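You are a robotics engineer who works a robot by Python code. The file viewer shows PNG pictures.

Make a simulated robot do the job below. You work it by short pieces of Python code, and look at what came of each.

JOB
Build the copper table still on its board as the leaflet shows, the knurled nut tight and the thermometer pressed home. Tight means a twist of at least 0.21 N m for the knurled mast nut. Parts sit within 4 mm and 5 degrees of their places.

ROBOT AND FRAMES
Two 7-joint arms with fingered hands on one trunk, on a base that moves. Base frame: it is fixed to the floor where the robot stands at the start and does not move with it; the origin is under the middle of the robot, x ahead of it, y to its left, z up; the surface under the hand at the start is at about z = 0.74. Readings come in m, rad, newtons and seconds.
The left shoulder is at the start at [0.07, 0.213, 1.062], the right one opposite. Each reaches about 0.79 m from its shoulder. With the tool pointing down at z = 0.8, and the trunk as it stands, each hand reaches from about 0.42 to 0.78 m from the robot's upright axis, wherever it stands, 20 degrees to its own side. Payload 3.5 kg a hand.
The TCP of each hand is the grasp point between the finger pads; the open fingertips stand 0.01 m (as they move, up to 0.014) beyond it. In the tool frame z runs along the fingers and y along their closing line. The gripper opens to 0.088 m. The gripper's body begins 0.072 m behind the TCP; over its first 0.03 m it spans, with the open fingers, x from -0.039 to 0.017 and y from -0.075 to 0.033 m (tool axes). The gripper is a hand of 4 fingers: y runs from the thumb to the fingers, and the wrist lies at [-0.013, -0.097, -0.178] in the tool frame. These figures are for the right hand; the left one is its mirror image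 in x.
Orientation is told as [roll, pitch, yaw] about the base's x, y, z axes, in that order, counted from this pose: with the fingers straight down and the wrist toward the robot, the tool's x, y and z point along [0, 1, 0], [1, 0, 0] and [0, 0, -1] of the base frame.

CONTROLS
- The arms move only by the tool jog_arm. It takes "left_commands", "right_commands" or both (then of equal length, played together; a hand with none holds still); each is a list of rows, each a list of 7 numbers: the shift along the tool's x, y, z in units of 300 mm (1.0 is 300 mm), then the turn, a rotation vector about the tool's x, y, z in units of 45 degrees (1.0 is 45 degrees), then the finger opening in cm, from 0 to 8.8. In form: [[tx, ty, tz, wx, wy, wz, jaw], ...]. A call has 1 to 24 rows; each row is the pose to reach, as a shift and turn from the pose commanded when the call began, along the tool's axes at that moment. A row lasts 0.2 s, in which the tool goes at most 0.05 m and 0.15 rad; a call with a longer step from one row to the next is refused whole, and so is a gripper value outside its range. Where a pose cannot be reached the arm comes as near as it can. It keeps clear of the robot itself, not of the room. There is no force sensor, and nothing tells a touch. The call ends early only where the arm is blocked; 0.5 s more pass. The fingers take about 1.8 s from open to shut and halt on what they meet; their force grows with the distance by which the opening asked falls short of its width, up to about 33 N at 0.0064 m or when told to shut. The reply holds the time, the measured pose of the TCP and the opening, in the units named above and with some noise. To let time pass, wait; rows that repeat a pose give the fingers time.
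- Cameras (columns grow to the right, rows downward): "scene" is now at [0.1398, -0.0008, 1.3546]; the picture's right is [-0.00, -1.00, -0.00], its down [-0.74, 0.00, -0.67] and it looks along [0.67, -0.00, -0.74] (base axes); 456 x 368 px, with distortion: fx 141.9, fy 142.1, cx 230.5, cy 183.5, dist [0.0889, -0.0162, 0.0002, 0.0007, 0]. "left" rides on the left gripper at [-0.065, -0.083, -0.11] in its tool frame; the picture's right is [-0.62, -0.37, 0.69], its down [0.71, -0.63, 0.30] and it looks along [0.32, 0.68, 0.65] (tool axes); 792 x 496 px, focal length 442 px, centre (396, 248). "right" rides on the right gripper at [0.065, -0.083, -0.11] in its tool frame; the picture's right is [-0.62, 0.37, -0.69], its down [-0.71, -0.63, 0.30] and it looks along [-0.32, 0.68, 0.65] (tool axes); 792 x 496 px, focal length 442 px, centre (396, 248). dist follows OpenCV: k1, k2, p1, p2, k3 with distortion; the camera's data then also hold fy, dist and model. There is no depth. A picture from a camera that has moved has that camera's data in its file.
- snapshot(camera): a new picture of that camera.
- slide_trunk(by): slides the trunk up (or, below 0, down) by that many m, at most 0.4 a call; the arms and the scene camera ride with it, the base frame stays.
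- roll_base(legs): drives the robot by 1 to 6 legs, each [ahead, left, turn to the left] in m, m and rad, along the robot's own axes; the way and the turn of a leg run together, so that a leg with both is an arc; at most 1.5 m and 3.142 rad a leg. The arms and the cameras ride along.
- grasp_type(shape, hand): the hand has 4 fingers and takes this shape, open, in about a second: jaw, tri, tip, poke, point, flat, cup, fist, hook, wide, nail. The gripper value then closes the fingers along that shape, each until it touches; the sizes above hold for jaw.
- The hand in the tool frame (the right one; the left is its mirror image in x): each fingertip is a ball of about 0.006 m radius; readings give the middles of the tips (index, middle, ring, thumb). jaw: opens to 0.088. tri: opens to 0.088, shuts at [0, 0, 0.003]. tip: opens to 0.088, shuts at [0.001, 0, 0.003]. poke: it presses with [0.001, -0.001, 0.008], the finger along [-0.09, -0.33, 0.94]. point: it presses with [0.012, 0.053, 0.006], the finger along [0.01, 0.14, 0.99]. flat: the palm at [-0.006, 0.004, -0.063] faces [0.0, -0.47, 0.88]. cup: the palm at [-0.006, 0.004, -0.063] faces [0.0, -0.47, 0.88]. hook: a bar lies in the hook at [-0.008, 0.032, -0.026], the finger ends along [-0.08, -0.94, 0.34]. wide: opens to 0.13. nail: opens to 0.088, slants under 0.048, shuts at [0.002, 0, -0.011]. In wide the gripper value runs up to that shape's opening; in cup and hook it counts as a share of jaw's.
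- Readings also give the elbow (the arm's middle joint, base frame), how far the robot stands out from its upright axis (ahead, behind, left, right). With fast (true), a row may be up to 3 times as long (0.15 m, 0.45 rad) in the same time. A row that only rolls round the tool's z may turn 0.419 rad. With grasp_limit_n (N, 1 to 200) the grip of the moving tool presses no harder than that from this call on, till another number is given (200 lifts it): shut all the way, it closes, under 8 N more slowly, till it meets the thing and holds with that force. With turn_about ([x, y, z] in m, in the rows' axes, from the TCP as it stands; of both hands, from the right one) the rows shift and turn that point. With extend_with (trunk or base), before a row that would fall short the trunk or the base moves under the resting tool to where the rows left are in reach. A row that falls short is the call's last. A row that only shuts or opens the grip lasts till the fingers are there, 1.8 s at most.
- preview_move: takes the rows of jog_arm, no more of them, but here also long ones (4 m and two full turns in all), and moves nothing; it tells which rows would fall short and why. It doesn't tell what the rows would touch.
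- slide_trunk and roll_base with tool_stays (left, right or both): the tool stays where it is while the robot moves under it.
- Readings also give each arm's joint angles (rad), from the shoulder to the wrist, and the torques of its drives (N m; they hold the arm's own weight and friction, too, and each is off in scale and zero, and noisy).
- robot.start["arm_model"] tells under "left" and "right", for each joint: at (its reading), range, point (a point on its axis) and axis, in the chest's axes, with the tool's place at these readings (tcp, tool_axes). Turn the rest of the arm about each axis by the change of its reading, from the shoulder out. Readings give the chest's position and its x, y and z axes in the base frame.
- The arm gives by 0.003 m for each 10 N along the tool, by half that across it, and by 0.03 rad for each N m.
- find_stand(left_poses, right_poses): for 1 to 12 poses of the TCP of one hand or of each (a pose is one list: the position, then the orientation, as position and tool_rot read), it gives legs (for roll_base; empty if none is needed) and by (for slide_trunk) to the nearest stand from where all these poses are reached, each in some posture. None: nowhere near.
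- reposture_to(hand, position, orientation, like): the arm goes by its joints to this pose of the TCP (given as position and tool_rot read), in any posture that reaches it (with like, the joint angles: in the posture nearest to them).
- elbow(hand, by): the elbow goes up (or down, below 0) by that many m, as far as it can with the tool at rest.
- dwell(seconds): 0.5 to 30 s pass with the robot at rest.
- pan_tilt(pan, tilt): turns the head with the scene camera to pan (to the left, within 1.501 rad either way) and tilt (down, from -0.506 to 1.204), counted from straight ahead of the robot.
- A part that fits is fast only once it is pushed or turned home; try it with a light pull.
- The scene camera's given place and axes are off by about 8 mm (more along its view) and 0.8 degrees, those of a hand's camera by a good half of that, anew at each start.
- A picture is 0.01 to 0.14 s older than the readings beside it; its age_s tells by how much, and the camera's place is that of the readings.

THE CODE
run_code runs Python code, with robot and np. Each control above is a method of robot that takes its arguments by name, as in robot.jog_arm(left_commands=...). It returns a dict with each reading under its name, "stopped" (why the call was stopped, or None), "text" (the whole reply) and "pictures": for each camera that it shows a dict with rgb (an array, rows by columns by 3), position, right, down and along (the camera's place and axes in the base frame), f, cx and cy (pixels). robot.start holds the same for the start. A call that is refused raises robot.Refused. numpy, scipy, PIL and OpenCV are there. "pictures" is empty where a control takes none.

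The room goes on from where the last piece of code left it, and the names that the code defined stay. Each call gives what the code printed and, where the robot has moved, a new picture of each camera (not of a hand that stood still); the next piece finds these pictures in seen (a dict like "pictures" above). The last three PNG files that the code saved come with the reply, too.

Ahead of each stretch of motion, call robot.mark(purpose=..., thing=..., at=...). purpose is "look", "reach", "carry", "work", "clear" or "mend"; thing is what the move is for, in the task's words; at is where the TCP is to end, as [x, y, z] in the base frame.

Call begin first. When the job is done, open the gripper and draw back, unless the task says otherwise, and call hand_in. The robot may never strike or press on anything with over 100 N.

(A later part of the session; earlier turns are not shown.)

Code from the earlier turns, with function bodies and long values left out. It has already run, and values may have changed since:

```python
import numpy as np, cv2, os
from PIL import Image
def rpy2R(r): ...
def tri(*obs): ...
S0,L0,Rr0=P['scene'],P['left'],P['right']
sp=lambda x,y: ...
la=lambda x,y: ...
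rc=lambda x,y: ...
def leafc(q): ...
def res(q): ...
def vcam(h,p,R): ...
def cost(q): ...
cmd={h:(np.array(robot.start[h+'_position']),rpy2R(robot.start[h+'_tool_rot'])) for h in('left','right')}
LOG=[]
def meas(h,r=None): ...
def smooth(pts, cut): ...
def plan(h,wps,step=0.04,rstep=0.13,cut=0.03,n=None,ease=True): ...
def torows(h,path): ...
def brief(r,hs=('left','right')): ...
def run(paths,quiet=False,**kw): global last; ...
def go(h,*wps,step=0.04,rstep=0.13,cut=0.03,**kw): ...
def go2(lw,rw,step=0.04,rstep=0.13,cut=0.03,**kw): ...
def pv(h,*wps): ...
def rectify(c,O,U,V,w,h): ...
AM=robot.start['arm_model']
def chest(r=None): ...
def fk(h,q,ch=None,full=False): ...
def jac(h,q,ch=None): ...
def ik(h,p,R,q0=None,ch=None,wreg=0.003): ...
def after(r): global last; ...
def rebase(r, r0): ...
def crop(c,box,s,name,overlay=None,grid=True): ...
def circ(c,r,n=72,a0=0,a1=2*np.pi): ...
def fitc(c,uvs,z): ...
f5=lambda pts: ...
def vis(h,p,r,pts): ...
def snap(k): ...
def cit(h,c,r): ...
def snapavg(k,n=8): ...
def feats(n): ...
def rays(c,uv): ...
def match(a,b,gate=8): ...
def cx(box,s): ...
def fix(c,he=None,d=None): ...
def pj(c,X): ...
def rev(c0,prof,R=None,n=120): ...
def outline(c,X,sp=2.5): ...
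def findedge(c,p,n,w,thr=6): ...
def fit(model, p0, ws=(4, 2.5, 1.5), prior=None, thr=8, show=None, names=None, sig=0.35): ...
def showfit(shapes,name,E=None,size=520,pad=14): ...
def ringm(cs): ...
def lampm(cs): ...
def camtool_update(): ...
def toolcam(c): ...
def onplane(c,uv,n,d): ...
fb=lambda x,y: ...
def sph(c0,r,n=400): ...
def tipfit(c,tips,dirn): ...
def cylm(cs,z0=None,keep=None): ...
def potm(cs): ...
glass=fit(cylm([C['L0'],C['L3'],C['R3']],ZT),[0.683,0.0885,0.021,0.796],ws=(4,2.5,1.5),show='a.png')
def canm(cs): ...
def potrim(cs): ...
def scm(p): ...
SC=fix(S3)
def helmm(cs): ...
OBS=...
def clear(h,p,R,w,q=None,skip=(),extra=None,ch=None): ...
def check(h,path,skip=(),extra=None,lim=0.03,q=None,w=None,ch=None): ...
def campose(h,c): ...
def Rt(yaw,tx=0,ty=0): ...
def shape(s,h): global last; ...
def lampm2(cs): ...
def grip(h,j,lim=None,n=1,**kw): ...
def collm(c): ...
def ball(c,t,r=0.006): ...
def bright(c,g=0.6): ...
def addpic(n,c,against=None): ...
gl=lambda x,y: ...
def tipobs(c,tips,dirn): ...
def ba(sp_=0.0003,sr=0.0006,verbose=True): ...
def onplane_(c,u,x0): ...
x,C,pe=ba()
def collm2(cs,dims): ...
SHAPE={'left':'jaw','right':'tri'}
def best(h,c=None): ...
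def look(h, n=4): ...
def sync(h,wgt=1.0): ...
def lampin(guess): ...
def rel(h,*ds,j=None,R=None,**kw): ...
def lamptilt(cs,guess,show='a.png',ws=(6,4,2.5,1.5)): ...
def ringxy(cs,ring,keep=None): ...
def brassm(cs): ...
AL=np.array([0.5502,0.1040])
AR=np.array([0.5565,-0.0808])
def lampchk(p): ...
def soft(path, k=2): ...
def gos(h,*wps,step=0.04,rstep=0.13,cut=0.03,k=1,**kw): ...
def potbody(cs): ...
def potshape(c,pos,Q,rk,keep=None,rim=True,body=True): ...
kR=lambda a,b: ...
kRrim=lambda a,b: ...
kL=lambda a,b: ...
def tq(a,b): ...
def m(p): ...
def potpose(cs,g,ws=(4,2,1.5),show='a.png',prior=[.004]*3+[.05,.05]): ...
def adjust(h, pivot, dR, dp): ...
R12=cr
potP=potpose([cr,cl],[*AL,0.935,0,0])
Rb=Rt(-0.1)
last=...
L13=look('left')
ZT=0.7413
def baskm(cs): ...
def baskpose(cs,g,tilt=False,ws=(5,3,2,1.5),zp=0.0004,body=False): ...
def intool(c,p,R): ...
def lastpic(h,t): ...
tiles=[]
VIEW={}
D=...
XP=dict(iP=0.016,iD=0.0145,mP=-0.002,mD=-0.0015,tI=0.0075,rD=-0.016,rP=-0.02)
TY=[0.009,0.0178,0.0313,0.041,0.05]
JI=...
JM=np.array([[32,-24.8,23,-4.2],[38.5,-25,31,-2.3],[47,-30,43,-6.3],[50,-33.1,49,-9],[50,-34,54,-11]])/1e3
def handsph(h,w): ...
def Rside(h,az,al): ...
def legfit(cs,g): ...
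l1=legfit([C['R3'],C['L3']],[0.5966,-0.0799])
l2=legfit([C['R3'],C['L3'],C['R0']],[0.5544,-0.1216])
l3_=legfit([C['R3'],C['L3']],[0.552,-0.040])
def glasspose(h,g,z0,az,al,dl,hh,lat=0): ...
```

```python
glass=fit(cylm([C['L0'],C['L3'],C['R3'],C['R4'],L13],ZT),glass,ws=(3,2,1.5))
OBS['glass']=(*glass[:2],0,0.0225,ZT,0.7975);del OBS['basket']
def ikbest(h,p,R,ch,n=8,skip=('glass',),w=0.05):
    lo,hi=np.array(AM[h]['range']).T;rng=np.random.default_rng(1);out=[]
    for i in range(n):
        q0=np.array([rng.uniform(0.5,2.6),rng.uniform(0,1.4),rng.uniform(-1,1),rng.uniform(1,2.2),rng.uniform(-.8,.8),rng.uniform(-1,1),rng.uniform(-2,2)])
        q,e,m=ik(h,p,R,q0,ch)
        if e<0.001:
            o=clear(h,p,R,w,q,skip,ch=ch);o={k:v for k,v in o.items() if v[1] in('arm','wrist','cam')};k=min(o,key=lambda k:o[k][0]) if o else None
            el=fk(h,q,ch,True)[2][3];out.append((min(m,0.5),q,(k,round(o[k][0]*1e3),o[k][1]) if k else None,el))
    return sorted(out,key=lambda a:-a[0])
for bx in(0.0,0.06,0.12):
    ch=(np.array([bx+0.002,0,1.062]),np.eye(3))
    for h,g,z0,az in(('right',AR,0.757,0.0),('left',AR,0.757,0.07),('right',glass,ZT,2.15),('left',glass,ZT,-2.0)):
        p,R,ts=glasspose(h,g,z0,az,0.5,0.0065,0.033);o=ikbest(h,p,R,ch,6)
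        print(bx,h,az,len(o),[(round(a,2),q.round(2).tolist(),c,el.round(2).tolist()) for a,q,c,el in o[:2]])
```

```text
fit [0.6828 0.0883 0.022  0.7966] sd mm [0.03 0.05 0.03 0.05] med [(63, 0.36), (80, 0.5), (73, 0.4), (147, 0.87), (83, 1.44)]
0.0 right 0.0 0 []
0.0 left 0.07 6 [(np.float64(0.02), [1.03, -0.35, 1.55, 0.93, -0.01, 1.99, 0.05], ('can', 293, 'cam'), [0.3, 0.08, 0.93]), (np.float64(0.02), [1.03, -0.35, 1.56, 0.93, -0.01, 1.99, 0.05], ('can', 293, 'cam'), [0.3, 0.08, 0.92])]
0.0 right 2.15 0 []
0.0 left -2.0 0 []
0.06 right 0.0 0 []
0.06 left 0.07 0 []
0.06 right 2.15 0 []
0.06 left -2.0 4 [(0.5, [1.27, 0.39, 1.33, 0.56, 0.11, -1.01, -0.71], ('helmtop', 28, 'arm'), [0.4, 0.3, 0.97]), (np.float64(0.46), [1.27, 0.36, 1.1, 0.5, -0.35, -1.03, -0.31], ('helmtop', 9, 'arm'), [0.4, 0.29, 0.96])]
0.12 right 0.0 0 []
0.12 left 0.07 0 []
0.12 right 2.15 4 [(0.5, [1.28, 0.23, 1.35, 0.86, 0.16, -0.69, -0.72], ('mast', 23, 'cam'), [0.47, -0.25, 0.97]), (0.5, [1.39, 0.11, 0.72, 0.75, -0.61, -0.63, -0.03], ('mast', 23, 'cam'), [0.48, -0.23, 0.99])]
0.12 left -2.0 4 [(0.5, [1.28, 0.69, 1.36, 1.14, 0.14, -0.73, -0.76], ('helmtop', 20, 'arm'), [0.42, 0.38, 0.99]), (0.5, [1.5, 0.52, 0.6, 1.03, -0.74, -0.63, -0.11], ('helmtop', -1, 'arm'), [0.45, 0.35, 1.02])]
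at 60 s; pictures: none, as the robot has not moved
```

```python
robot.mark(purpose='carry',thing='basket',at=[0.550,0.1048,0.957])
p0=cmd['right'][0]
r=go('right',(p0+[0,0,0.03],Rb),([0.905,-0.33,0.94],Rt(0.0)),step=0.03);print(r['right_fingertips'])
cr=look('right');p,R=cr['tcp'];q=baskpose([cr],[*(p+R@[-0.0003,0.002,0.0198]),0,0],True,zp=0.002);print('rim in tool',R.T@(q[:3]-p)*1e3)
def roll(legs,**kw):
    global last
    r0=last;r=robot.roll_base(legs=legs,**kw);last=r
    keep={h:cmd[h] for h in cmd if kw.get('tool_stays') in(h,'both')}
    rebase(r,r0);cmd.update(keep);brief(r);print(r['robot x, y, heading']);return r
if r['right_gripper_width']>0.006:
    r=roll([[-0.09,0,0]])
    Rp=Rt(0.55)
    w=[([0.66,-0.2,1.0],Rt(0.25)),([0.525,-0.08,1.015],Rt(0.45)),([0.512,0.06,1.015],Rp),([0.550,0.1035,1.012],Rp),([0.550,0.1035,1.002],Rp)]
    check('right',plan('right',w),extra=np.array([[0,0,0.028,0.032]]),lim=0.05,w=0.012);pv('right',*w)
```

```text
t 61.6 stopped None
right [0.9038, -0.3286, 0.9379] [-0.002, 0.004, 0.006] w 0.0091 err mm [-1.2  1.4 -2.1] q [2.094, 0.476, 0.641, 0.913, 0.651, -0.435, -0.86] tq [18.92, -2.17, 2.63, -4.81, -0.78, 0.26, 0.09]
[[0.0075, 0.0101, 0.0027], [-0.008, 0.011, 0.0032], [-0.0212, -0.0038, -0.055], [-0.0001, -0.0101, 0.0037]]
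fit [ 0.9057 -0.3284  0.9183  0.0003  0.0123] sd mm [0.06 0.03 0.1  1.41 1.39] med [(65, 0.14), (62, 0.12), (41, 0.51), (27, 0.21)]
rim in tool [-0.5612  2.5159 19.95  ]
t 63.3 stopped None
left [0.5517, 0.31, 0.9802] [-0.002, -0.346, -1.202] w 0.0878 err mm [ 1.4  0.2 -2. ] q [2.808, 1.407, 0.571, 1.794, 0.864, -0.873, -1.988] tq [6.25, -10.97, 6.37, -1.27, -0.8, -0.36, 0.07]
right [0.8148, -0.3313, 0.9374] [-0.002, -0.001, 0.001] w 0.0091 err mm [-1.1  0.7 -1.9] q [2.094, 0.48, 0.642, 0.922, 0.646, -0.424, -0.859] tq [18.11, -3.02, 2.75, -4.96, -0.91, 0.21, 0.04]
[0.1201, -0.0025, 0.006]
rows 16 ik err 0.0 limit margin 0.26 q end [ 2.55  0.01  1.15  1.82  0.75 -0.21 -0.14] [('potneck', 6, 'held', 15), ('mast', 31, 'palm', 12), ('pot', 37, 'held', 15), ('can', 49, 'held', 0)]
every row is in reach
right fingertips at the last pose, as now bent (base frame): [[0.553, 0.117, 0.996], [0.56, 0.105, 0.996], [0.554, 0.085, 1.054], [0.539, 0.1, 0.996]]
at 63 s; pictures: scene, right, left, a.png
```

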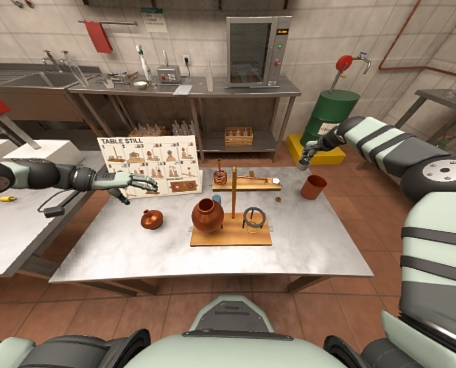

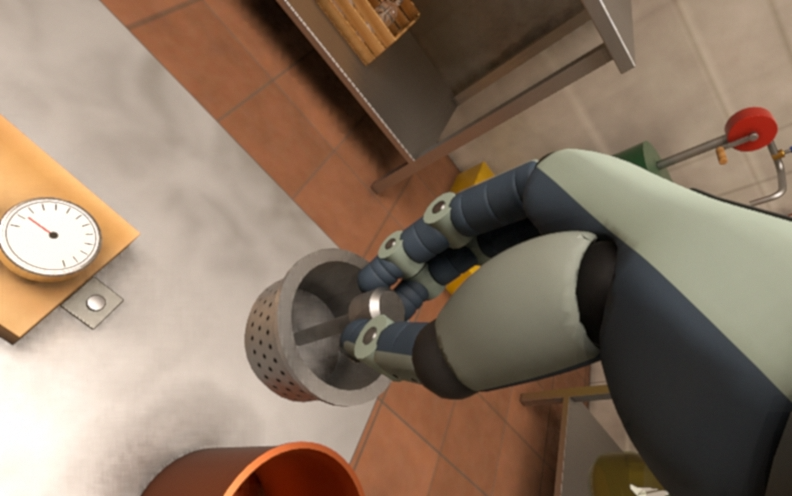

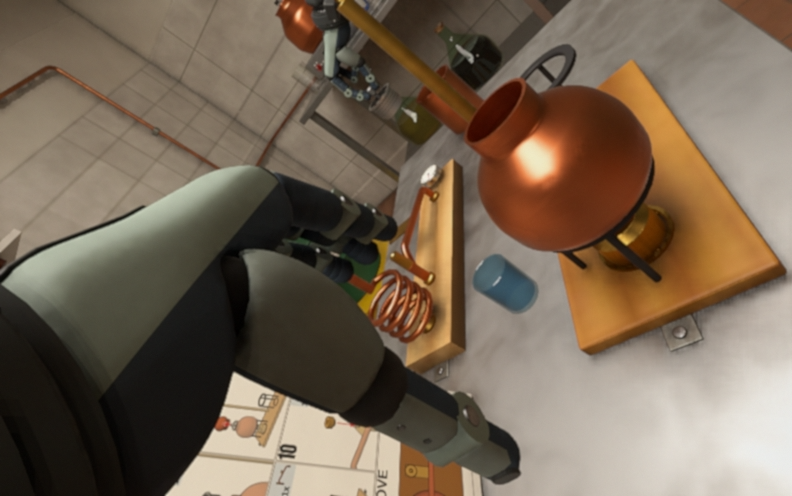

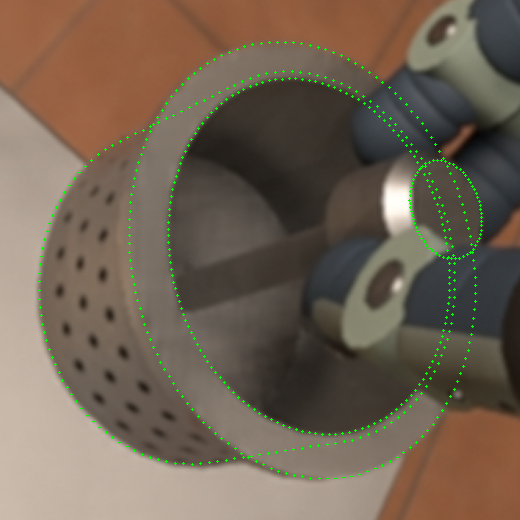

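```python
R14=look('right');L14=look('left',6)
tgt=np.array([0.5502,0.1046,0])-Rp@[-0.0005,0.0025,0];tgt[2]=1.001
w=[([0.66,-0.2,1.0],Rt(0.25)),([0.525,-0.08,1.015],Rt(0.45)),([0.512,0.06,1.015],Rp),(tgt+[0,0,0.012],Rp),(tgt,Rp)]
r=gos('right',*w,step=0.036,k=2);print(r['right_fingertips'])
cr=look('right');cl=look('left');p,R=cr['tcp'];sync('right',0)
q=baskpose([cr,cl],[*(p+R@[-0.0005,0.0025,0.02]),0,0],True,zp=0.003,ws=(4,2,1.5));print('rim in tool',R.T@(q[:3]-p)*1e3,'bottom',q[:3]+tq(*q[3:])@[0,0,-0.0355])
def rimfit(cs,g,keep=None,zp=0.003):
    return fit(lambda p:[(c,circ(p,r_),keep if c['hand']=='right' else None) for c in cs for r_ in(0.0293,0.0264)],g,ws=(3,2,1.5),thr=5,prior=[.003,.003,zp],show='b.png')
pr=rimfit([cr,cl],potP[:3],lambda a,b:(a[:,0]<275))
Image.fromarray(np.hstack([crop(cl,(400,10,560,170),5,None),crop(cr,(210,240,410,440),4,None)])).save('c.png')
```

```text
t 67.8 stopped None
right [0.5441, 0.1057, 0.9984] [-0.001, -0.005, 0.553] w 0.0096 err mm [-3.7  2.  -2.6] q [2.545, 0.014, 1.169, 1.855, 0.766, -0.178, -0.126] tq [10.42, 4.77, 2.53, -5.4, -0.28, 0.34, 0.01]
[[0.0075, 0.0101, 0.0027], [-0.0085, 0.0113, 0.0028], [-0.0212, -0.0038, -0.055], [0.0007, -0.0098, 0.0022]]
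sync right [-3.1  1.9 -2.3] [ 2.8 -3.5  3.2]
fit [ 0.547   0.1065  0.9791 -0.0127  0.018 ] sd mm [0.03 0.02 0.03 1.05 0.96] med [(70, 0.15), (65, 0.18), (43, 0.42), (28, 0.27), (50, 0.84), (64, 0.15)]
rim in tool [-0.5553  2.3712 19.5326] bottom [0.5464 0.106  0.9436]
fit [0.5504 0.1053 0.9357] sd mm [0.03 0.03 0.05] med [(59, 0.27), (59, 0.34), (59, 0.57), (57, 1.17)]
at 68 s; pictures: scene, right, a.png, b.png, c.png
```

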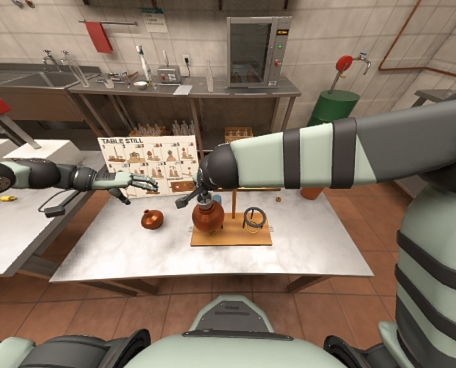

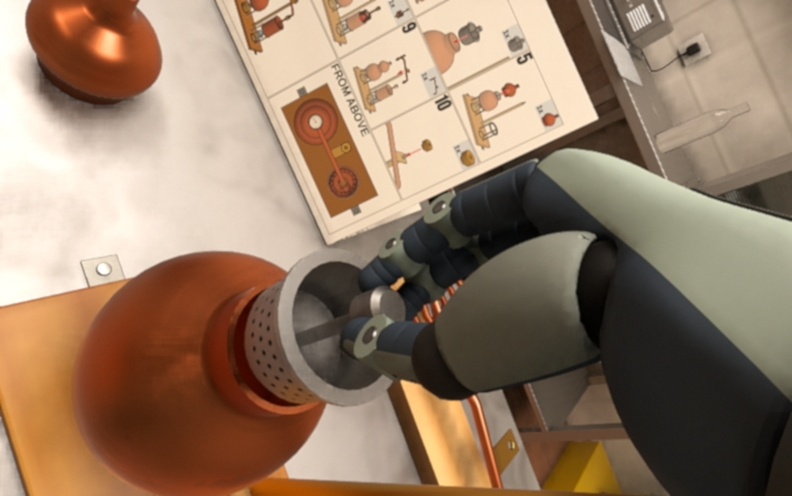

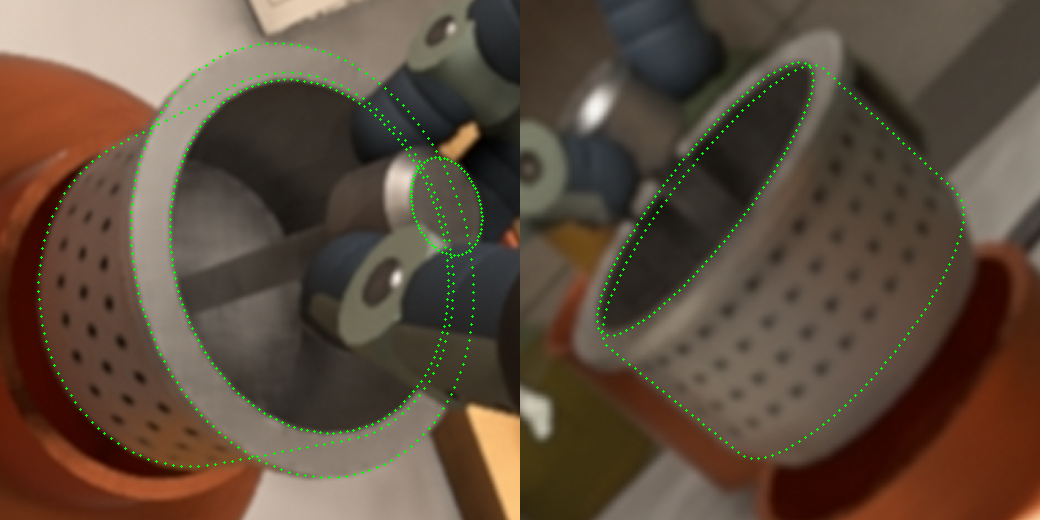

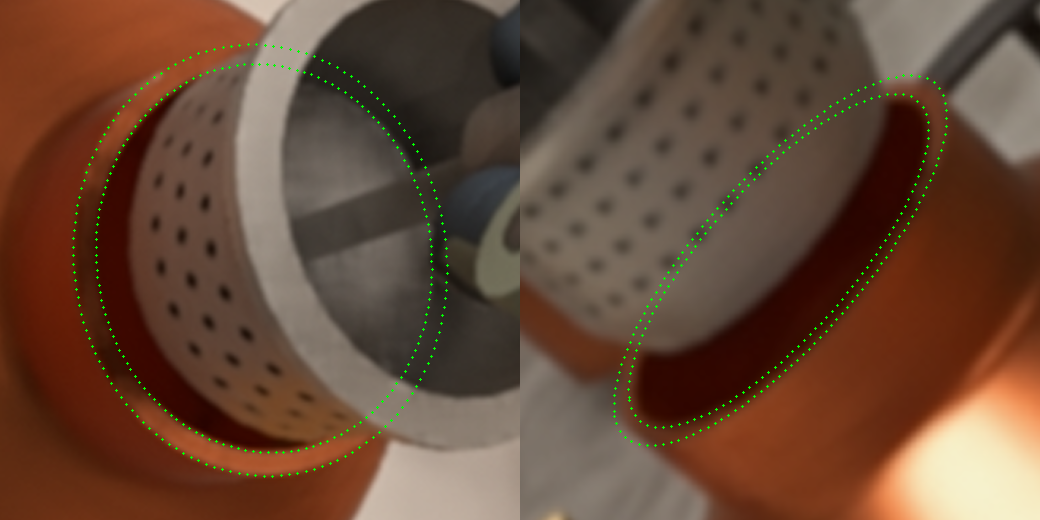

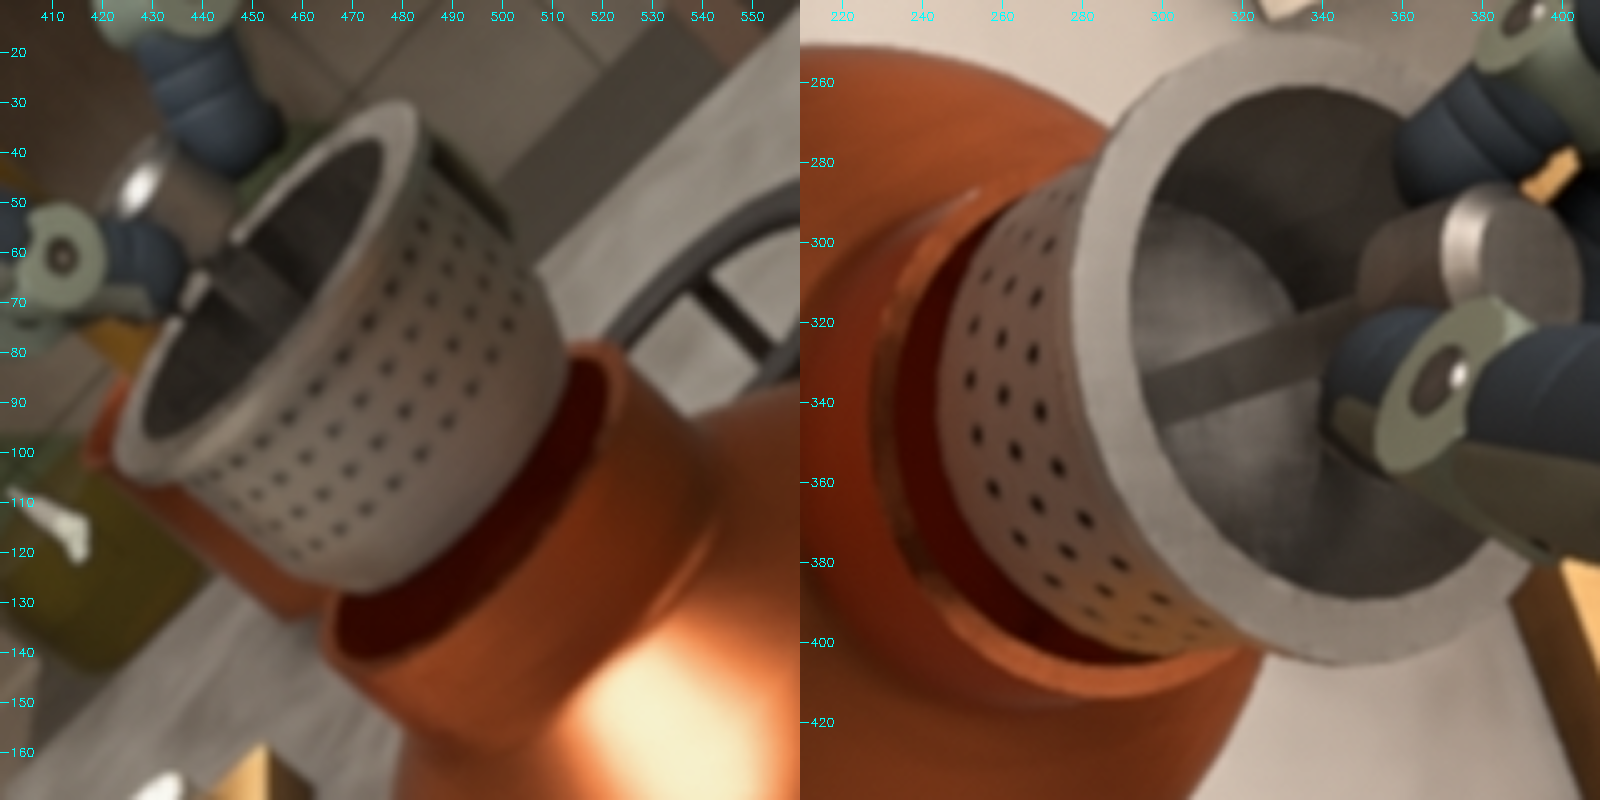

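```python
R15=cr
d=np.r_[pr[:2]-(q[:2]+[-0.0003,-0.0002]),0]
r=rel('right',d*0.8+[0,0,-0.002],d+[0,0,-0.005],d+[0,0,-0.008])
cr=look('right');cl=look('left');p,R=cr['tcp']
q=baskpose([cr,cl],[*(p+R@[-0.0005,0.0024,0.0196]),*q[3:]],True,zp=0.003,ws=(3,2,1.5));pr=rimfit([cr,cl],pr,lambda a,b:(a[:,0]<265))
e=pr[:2]-(q[:3]+tq(*q[3:])@[0,0,-0.02])[:2];print('off mm',e*1e3)
if np.linalg.norm(e)<0.0018:
    d=np.r_[e*0.8,0];dz=q[2]-0.9395
    r=rel('right',*[d+[0,0,-dz*t] for t in(0.12,0.35,0.6,0.82,0.95,1.0)])
    cr=look('right');cl=look('left');p,R=cr['tcp'];print('tcp',p)
    q=baskpose([cr],[*(p+R@[-0.0005,0.0024,0.0196]),*q[3:]],True,zp=0.0005,ws=(3,2,1.5))
Image.fromarray(np.hstack([crop(cl,(400,10,560,170),5,None),crop(cr,(210,240,410,440),4,None)])).save('c.png')
```

```text
t 68.7 stopped None
right [0.5477, 0.1052, 0.9907] [0.002, -0.005, 0.556] w 0.0096 err mm [-3.8  2.5 -2.3] q [2.527, 0.009, 1.157, 1.857, 0.757, -0.159, -0.127] tq [10.89, 4.7, 2.68, -5.08, -0.27, 0.52, 0.07]
fit [ 0.5504  0.1058  0.9712 -0.011   0.0187] sd mm [0.02 0.02 0.03 1.1  0.94] med [(70, 0.18), (65, 0.1), (43, 0.38), (27, 0.26), (57, 0.75), (63, 0.12)]
fit [0.5508 0.1051 0.9353] sd mm [0.03 0.03 0.05] med [(52, 0.29), (53, 0.2), (66, 0.84), (55, 0.73)]
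off mm [ 0.7272 -0.4501]
t 70.3 stopped None
right [0.548, 0.1041, 0.9594] [0.002, -0.005, 0.556] w 0.0096 err mm [-4.1  1.8 -1.9] q [2.478, -0.01, 1.124, 1.899, 0.735, -0.07, -0.106] tq [10.8, 4.39, 2.54, -5.06, -0.27, 0.48, -0.01]
tcp [0.5477 0.1035 0.9598]
fit [0.5502 0.1044 0.9403 0.0046 0.0119] sd mm [0.06 0.03 0.11 2.15 2.09] med [(71, 0.1), (65, 0.16), (6, 0.37), (28, 0.18)]
at 70 s; pictures: scene, right, b.png, a.png, c.png
```

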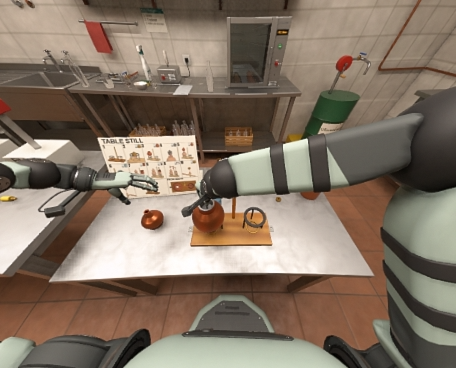

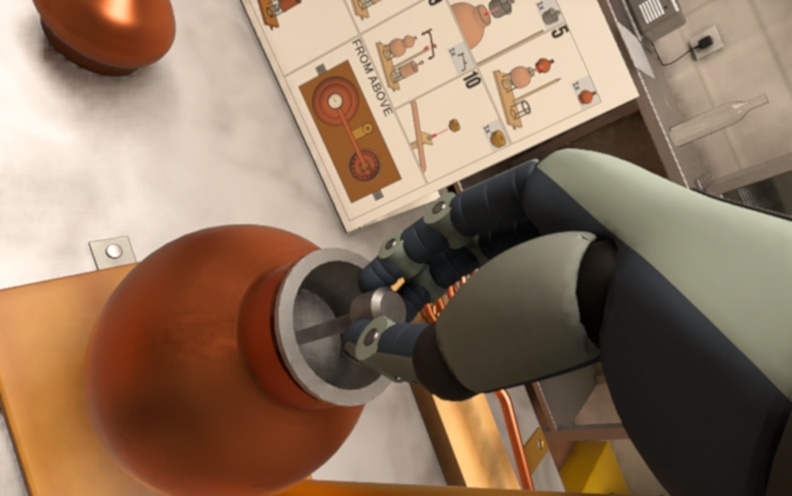

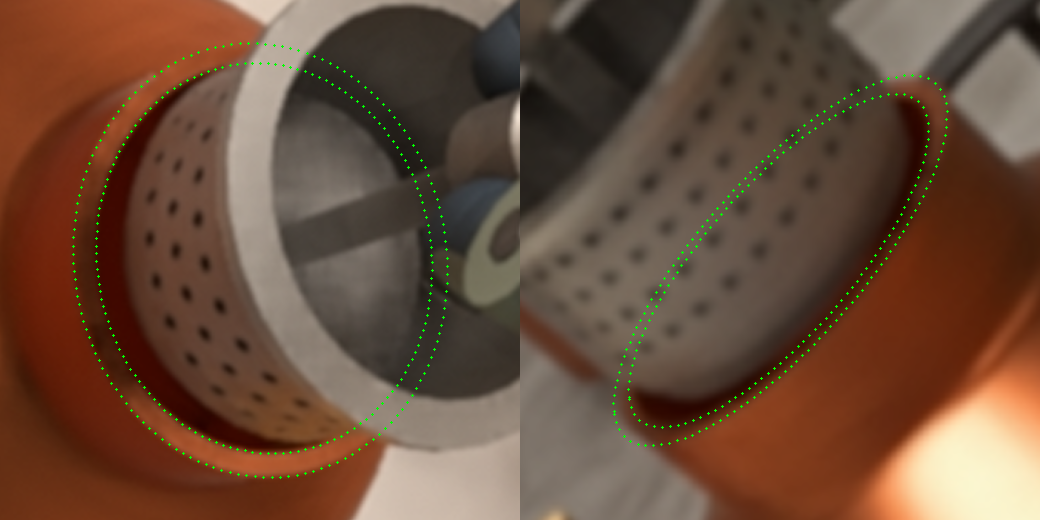

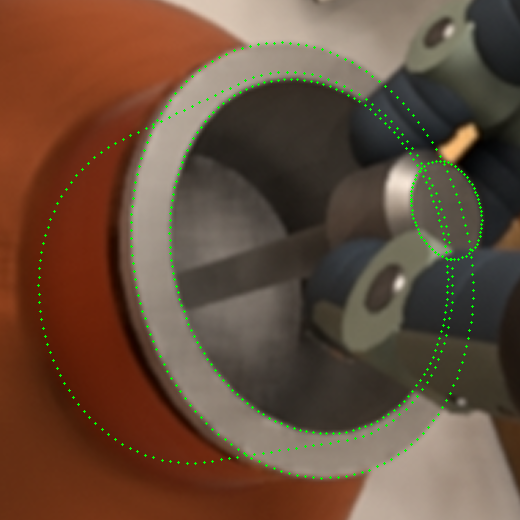

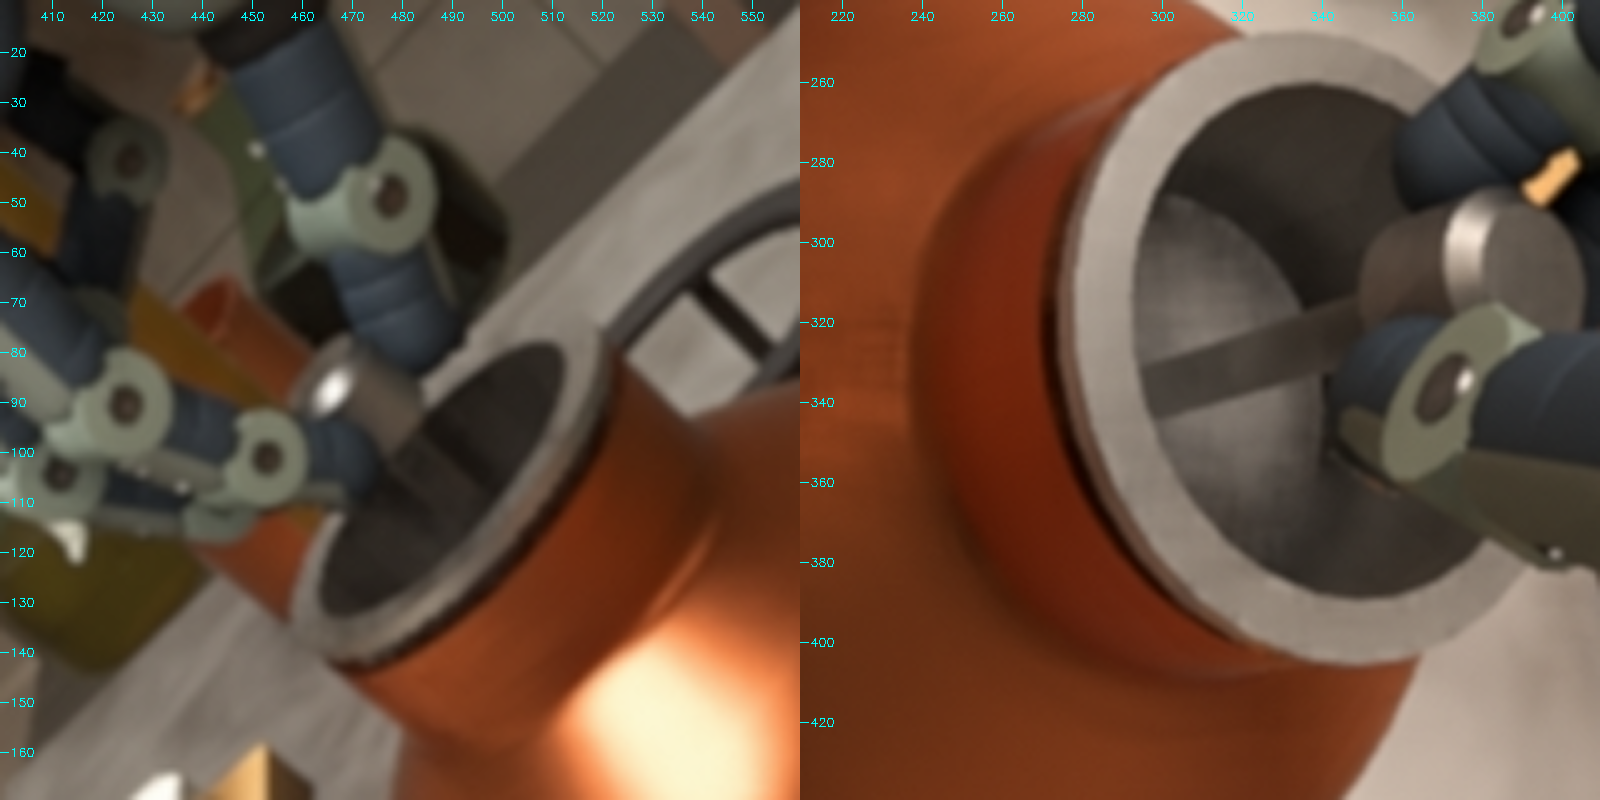

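```python
r=rel('right',[0.0002,0.0003,-0.0018],[0.0002,0.0003,-0.003])
robot.mark(purpose='clear',thing='basket',at=[0.548,0.104,0.995])
r=grip('right',2.8)
r=rel('right',[0.001,0.0005,0.008],[0.001,0.0005,0.024],[0.001,0.0005,0.04])
cr=look('right');cl=look('left');R16=cr
bP=fit(lambda p:[(c,circ(p,r_),None) for c in(cr,cl) for r_ in(0.029,0.0237)],[0.5502,0.1046,0.938],ws=(3,2,1.5),thr=5,show='a.png')
SC2=fix(snapavg('scene',6))
Image.fromarray(np.hstack([crop(bright(R15,0.8),(15,0,185,115),5,None),crop(bright(SC2,0.8),(132,200,172,235),575/35,None)[:575]])).save('b.png')
print(tri((R15,(94,45)),(SC2,(152,219))))
```

```text
t 71.0 stopped None
right [0.5476, 0.1044, 0.9556] [-0.001, -0.007, 0.554] w 0.0096 err mm [-4.7  1.8 -2.7] q [2.473, -0.014, 1.121, 1.899, 0.733, -0.059, -0.105] tq [10.58, 4.22, 2.47, -4.57, -0.27, 0.48, 0.07]
t 72.4 stopped None
right [0.5481, 0.1047, 0.9552] [0.001, -0.004, 0.556] w 0.0282 err mm [-4.2  2.1 -3.1] q [2.471, -0.016, 1.119, 1.899, 0.731, -0.059, -0.106] tq [11.38, 4.9, 2.86, -4.66, -0.18, 0.36, 0.04]
[[0.0066, 0.0199, 0.003], [-0.0083, 0.0196, 0.0037], [-0.0206, -0.0066, -0.0474], [-0.0003, -0.0204, 0.0031]]
t 73.5 stopped None
right [0.5484, 0.1053, 0.9965] [0.001, -0.004, 0.556] w 0.0283 err mm [-4.9  2.2 -1.8] q [2.545, 0.01, 1.154, 1.845, 0.75, -0.182, -0.133] tq [10.93, 5.19, 2.77, -5.29, -0.13, 0.29, 0.04]
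fit [0.5503 0.104  0.9374] sd mm [0.02 0.02 0.04] med [(135, 0.17), (121, 0.22), (46, 0.11), (64, 0.4)]
(array([0.5763, 0.3669, 0.7718]), [0.0016, 0.0016])
at 73 s; pictures: scene, right, a.png, b.png
```

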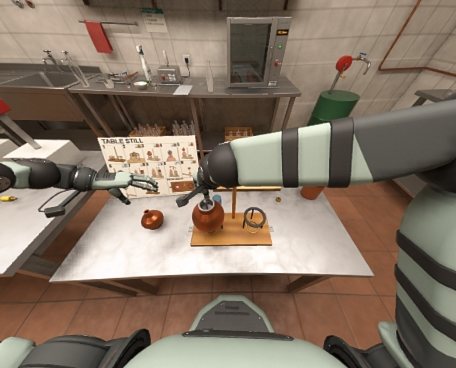

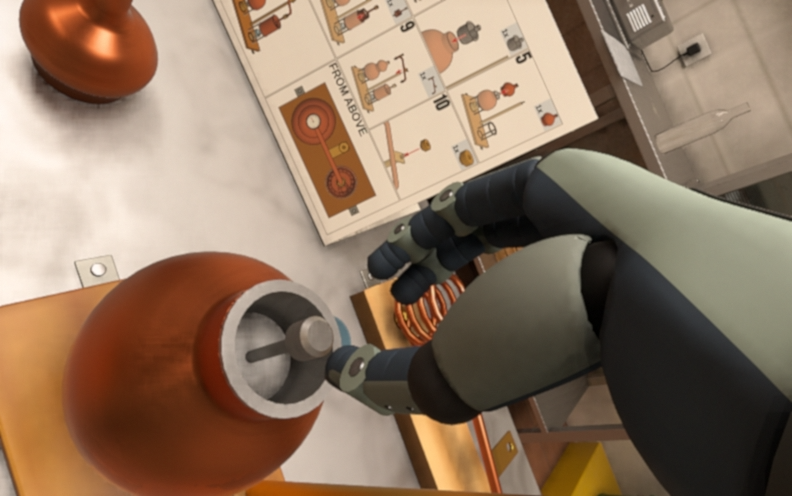

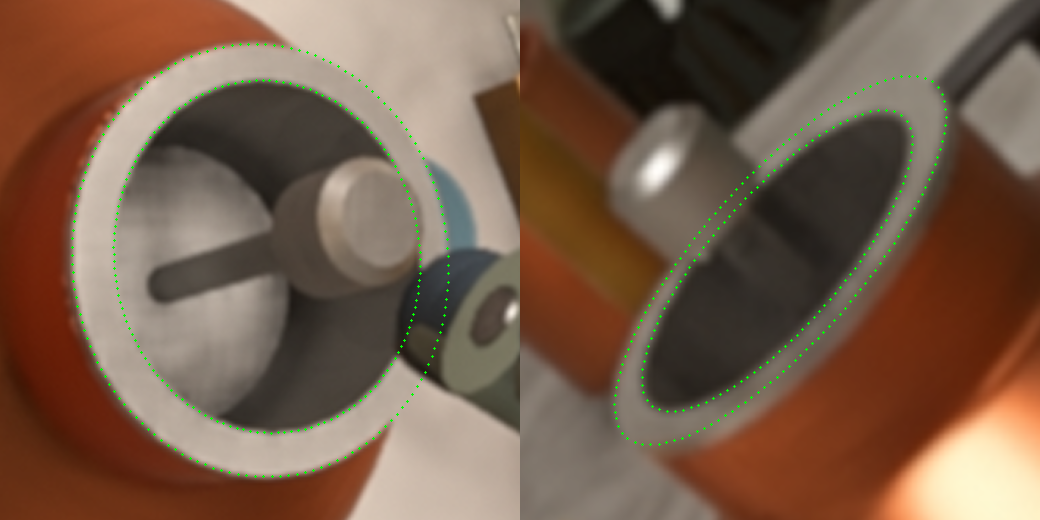

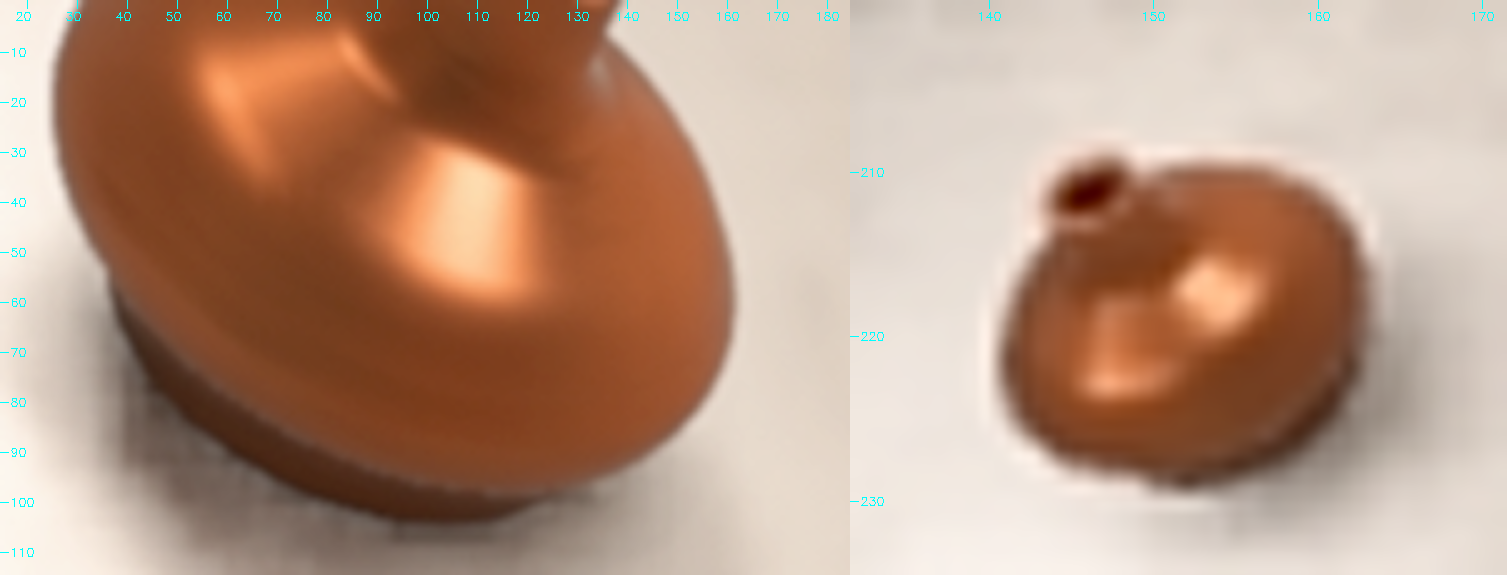

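```python
S0c=dict(S0);S0c['hand']='scene';S0c=fix(S0c)
print(tri((SC2,(146.2,211.3)),(SC,cx((125,150),7)(128,477)),(S0c,sp(287,399))))
KP=dict(neck=[*AL,0.937],skirt=[*AL,0.92],spout=[*AL,1.03],stud=[0.601,0.011,1.06],ringR=[*AR,0.85],brassR=[*AR,0.758],sock=[*AR,1.02],glass=[0.683,0.088,0.77])
for p,r_ in[([0.56,-0.17,1.02],[0,-0.35,1.2]),([0.56,-0.17,1.04],[0,-0.3,1.2]),([0.56,-0.2,1.05],[0,-0.35,1.2]),([0.58,-0.2,1.05],[0,-0.25,1.1])]:
    vis('right',p,r_,KP);print(ik('right',np.array(p),rpy2R(r_)))
sync('right');sync('left',0.7)
OBS['helm']=(0.572,0.362,0,0.047,0.741,0.80);OBS['helmtop']=(0.572,0.362,0,0.013,0.80,0.835)
Rw=rpy2R([0,-0.3,1.2]);wr=[([0.52,0.05,1.02],Rt(0.6)),([0.515,-0.06,1.035],rpy2R([0,-0.1,0.8])),([0.56,-0.19,1.04],Rw)]
check('right',plan('right',wr),lim=0.05);pv('right',*wr)
Rh=Rt(-0.55);wl=[([0.568,0.355,0.93],Rh,4),([0.572,0.362,0.885],Rh,3.6)]
check('left',plan('left',wl),lim=0.05);pv('left',*wl);
```

```text
(array([0.5755, 0.3638, 0.8404]), [0.0003, 0.0012, 0.0014])
[0.56, -0.17, 1.02] [0, -0.35, 1.2] cam [ 0.46 -0.25  1.09] neck(262,89) skirt(249,102) spout(345,9) stud(440,90) ringR(152,325) brassR(77,382) sock(356,168) glass(258,274)
(array([ 2.5571,  1.1978,  0.8493,  2.0399,  0.511 , -0.6065, -1.4809]), np.float64(8.126024647237754e-06), np.float64(0.4099727515178673))
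[0.56, -0.17, 1.04] [0, -0.3, 1.2] cam [ 0.46 -0.25  1.12] neck(259,93) skirt(246,106) spout(338,16) stud(427,101) ringR(147,326) brassR(80,376) sock(333,186) glass(259,270)
(array([ 2.6182,  1.1346,  0.8485,  2.0009,  0.55  , -0.6579, -1.4386]), np.float64(7.696066472653203e-06), np.float64(0.3488108208035885))
[0.56, -0.2, 1.05] [0, -0.35, 1.2] cam [ 0.46 -0.28  1.12] neck(243,95) skirt(231,106) spout(317,22) stud(398,97) ringR(138,308) brassR(72,361) sock(312,167) glass(244,267)
(array([ 2.6418,  1.2225,  0.8552,  1.9512,  0.6125, -0.7357, -1.5232]), np.float64(8.198906931240055e-06), np.float64(0.3252631161957753))
[0.58, -0.2, 1.05] [0, -0.25, 1.1] cam [ 0.47 -0.27  1.14] neck(217,31) skirt(205,45) spout(292,-57)X stud(382,33) ringR(118,267) brassR(61,319) sock(280,119) glass(236,217)
(array([ 2.6867,  1.0934,  0.7831,  1.9076,  0.6109, -0.6807, -1.4363]), np.float64(7.565848399387741e-06), np.float64(0.2803363889387809))
sync right [-4.9  1.5 -0.7] [ 3.1 -4.2  6. ]
sync left [-0.   0.1 -1.1] [-2.   0.7 -1.6]
rows 9 ik err 0.0 limit margin 0.24 q end [ 2.64  1.17  0.84  1.97  0.6  -0.7  -1.5 ] [('mast', 30, 'palm', 2)]
every row is in reach
right fingertips at the last pose, as now bent (base frame): [[0.561, -0.169, 1.042], [0.574, -0.174, 1.042], [0.573, -0.216, 1.082], [0.554, -0.208, 1.03]]
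rows 8 ik err 0.0 limit margin 0.2 q end [ 2.65  1.41  0.59  1.94  0.95 -0.2  -1.56] [('helmtop', 42, 'index', 7)]
every row is in reach
left fingertips at the last pose, as now bent (base frame): [[0.612, 0.333, 0.883], [0.62, 0.344, 0.882], [0.627, 0.356, 0.885], [0.53, 0.389, 0.884]]
at 73 s; pictures: scene
```

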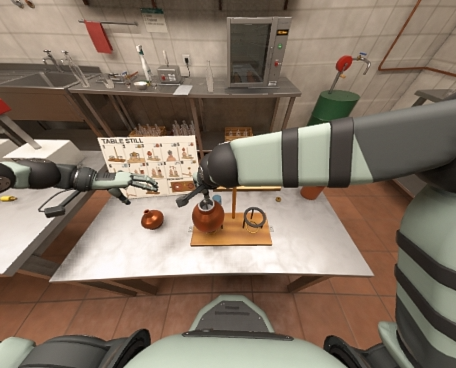

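```python
robot.mark(purpose='reach',thing='helmet',at=[0.5755,0.364,0.835])
shape('tri','left');SHAPE['left']='tri'
Rw=rpy2R([0,-0.35,1.2]);wr=[([0.52,0.05,1.02],Rt(0.6)),([0.512,-0.06,1.04],rpy2R([0,-0.1,0.8])),([0.56,-0.2,1.05],Rw)]
wl=[([0.575,0.36,0.925],Rh,4.2),([0.5755,0.364,0.878],Rh,3.8)]
def gos2(lw,rw,step=0.04,rstep=0.13,cut=0.03,k=1,**kw):
    n=max(len(plan('left',lw,step,rstep,cut)),len(plan('right',rw,step,rstep,cut)))
    return run({'left':soft(plan('left',lw,step,rstep,cut,n),k),'right':soft(plan('right',rw,step,rstep,cut,n),k)},**kw)
r=gos2(wl,wr,k=2)
L17=look('left');R17=look('right',6);sync('left',0);print(r['left_fingertips'])
crop(bright(L17,0.8),(370,230,670,496),4,'a.png');
```

```text
tri 0.0864 [[-0.0065, 0.0489, 0.0029], [0.0065, 0.05, 0.0036], [0.0209, -0.0066, -0.0419], [0.0001, -0.0506, 0.0015]] None
t 78.1 stopped None
left [0.5757, 0.3648, 0.8784] [0.001, 0.001, -0.55] w 0.0364 err mm [0.2 0.8 0.4] q [2.576, 1.426, 0.67, 1.916, 0.967, -0.194, -1.581] tq [6.94, -9.26, 6.8, -0.99, -0.8, -0.11, 0.03]
right [0.563, -0.2019, 1.0502] [-0.001, -0.345, 1.198] w 0.0283 err mm [ 3.  -1.9  0.2] q [2.688, 1.204, 0.813, 1.948, 0.597, -0.747, -1.506] tq [8.45, -8.39, 5.16, -2.67, -1.24, -0.01, 0.06]
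sync left [-0.1  0.4  0.1] [0.6 0.3 0.4]
[[-0.0076, 0.0252, 0.0032], [0.0075, 0.0251, 0.003], [0.0208, -0.0052, -0.0468], [-0.0005, -0.0248, 0.0016]]
at 78 s; pictures: scene, right, left, a.png
```

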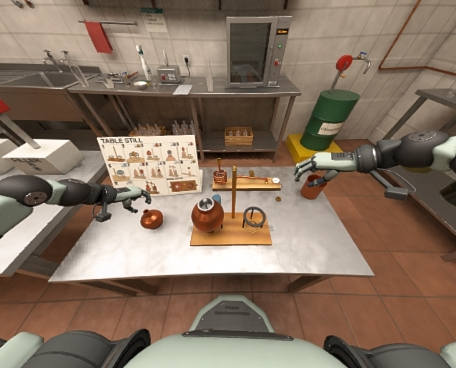

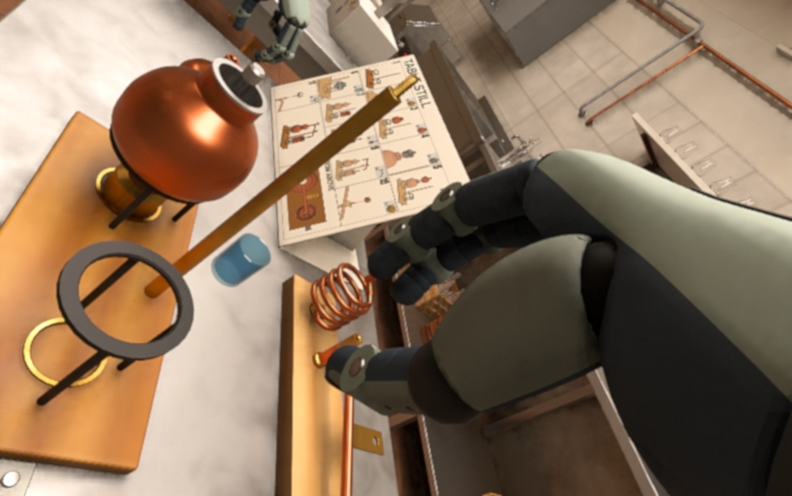

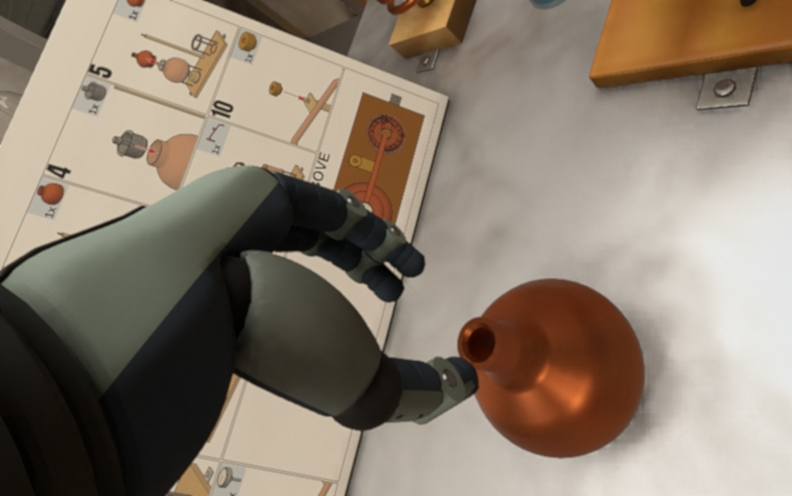

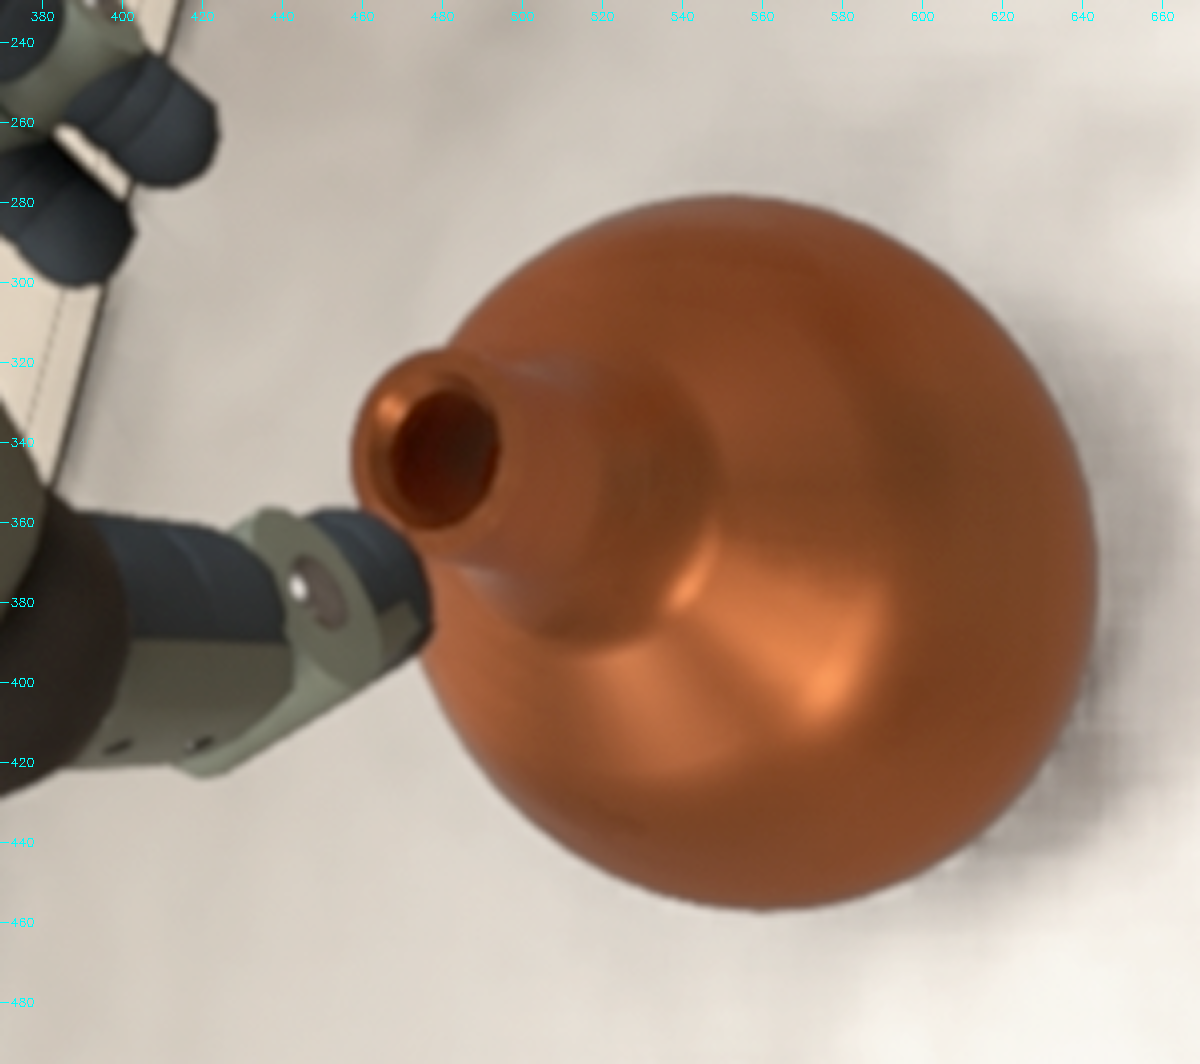

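```python
print('spout top',tri((L17,(477.5,341)),(SC2,(146.2,211.3)),(SC,cx((125,150),7)(128,477))))
crop(bright(R17,0.8),(190,20,290,120),8,'b.png',[circ([0.5755,0.364,0.84],0.01,20)])
def helmbulb(p):
    x,y,a,zc,b1,b2=p;t=np.linspace(0,0.9,9);prof=list(zip(zc+b1*np.sin(t),a*np.cos(t)))+list(zip(zc-b2*np.sin(t),a*np.cos(t)));return rev((x,y),prof,n=60)
kb=lambda a,b:(b[:,0]>-0.5)
def m(p):
    o=[(L17,helmbulb(p[:6]),kb)]
    for c in(R15,R16,R12): o+=[(c,helmbulb(p[:6]),None),(c,circ([p[0],p[1],ZT],p[6]),lambda a,b:b@[-0.45,0.89]>0.85)]
    return o
hb=fit(m,[0.5755,0.364,0.046,0.778,0.035,0.03,0.034],ws=(8,5,3,2),show='a.png',prior=[.01]*7)
```

```text
spout top (array([0.5769, 0.366 , 0.8385]), [0.0002, 0.0005, 0.0005])
fit [0.5776 0.3666 0.0436 0.7771 0.0278 0.0565 0.0339] sd mm [0.04 0.03 0.02 0.2  0.52 0.32 0.06] med [(99, 0.57), (99, 0.34), (31, 0.22), (102, 0.78), (32, 0.93), (68, 0.33), (36, 0.26)]
at 78 s; pictures: b.png, a.png
```

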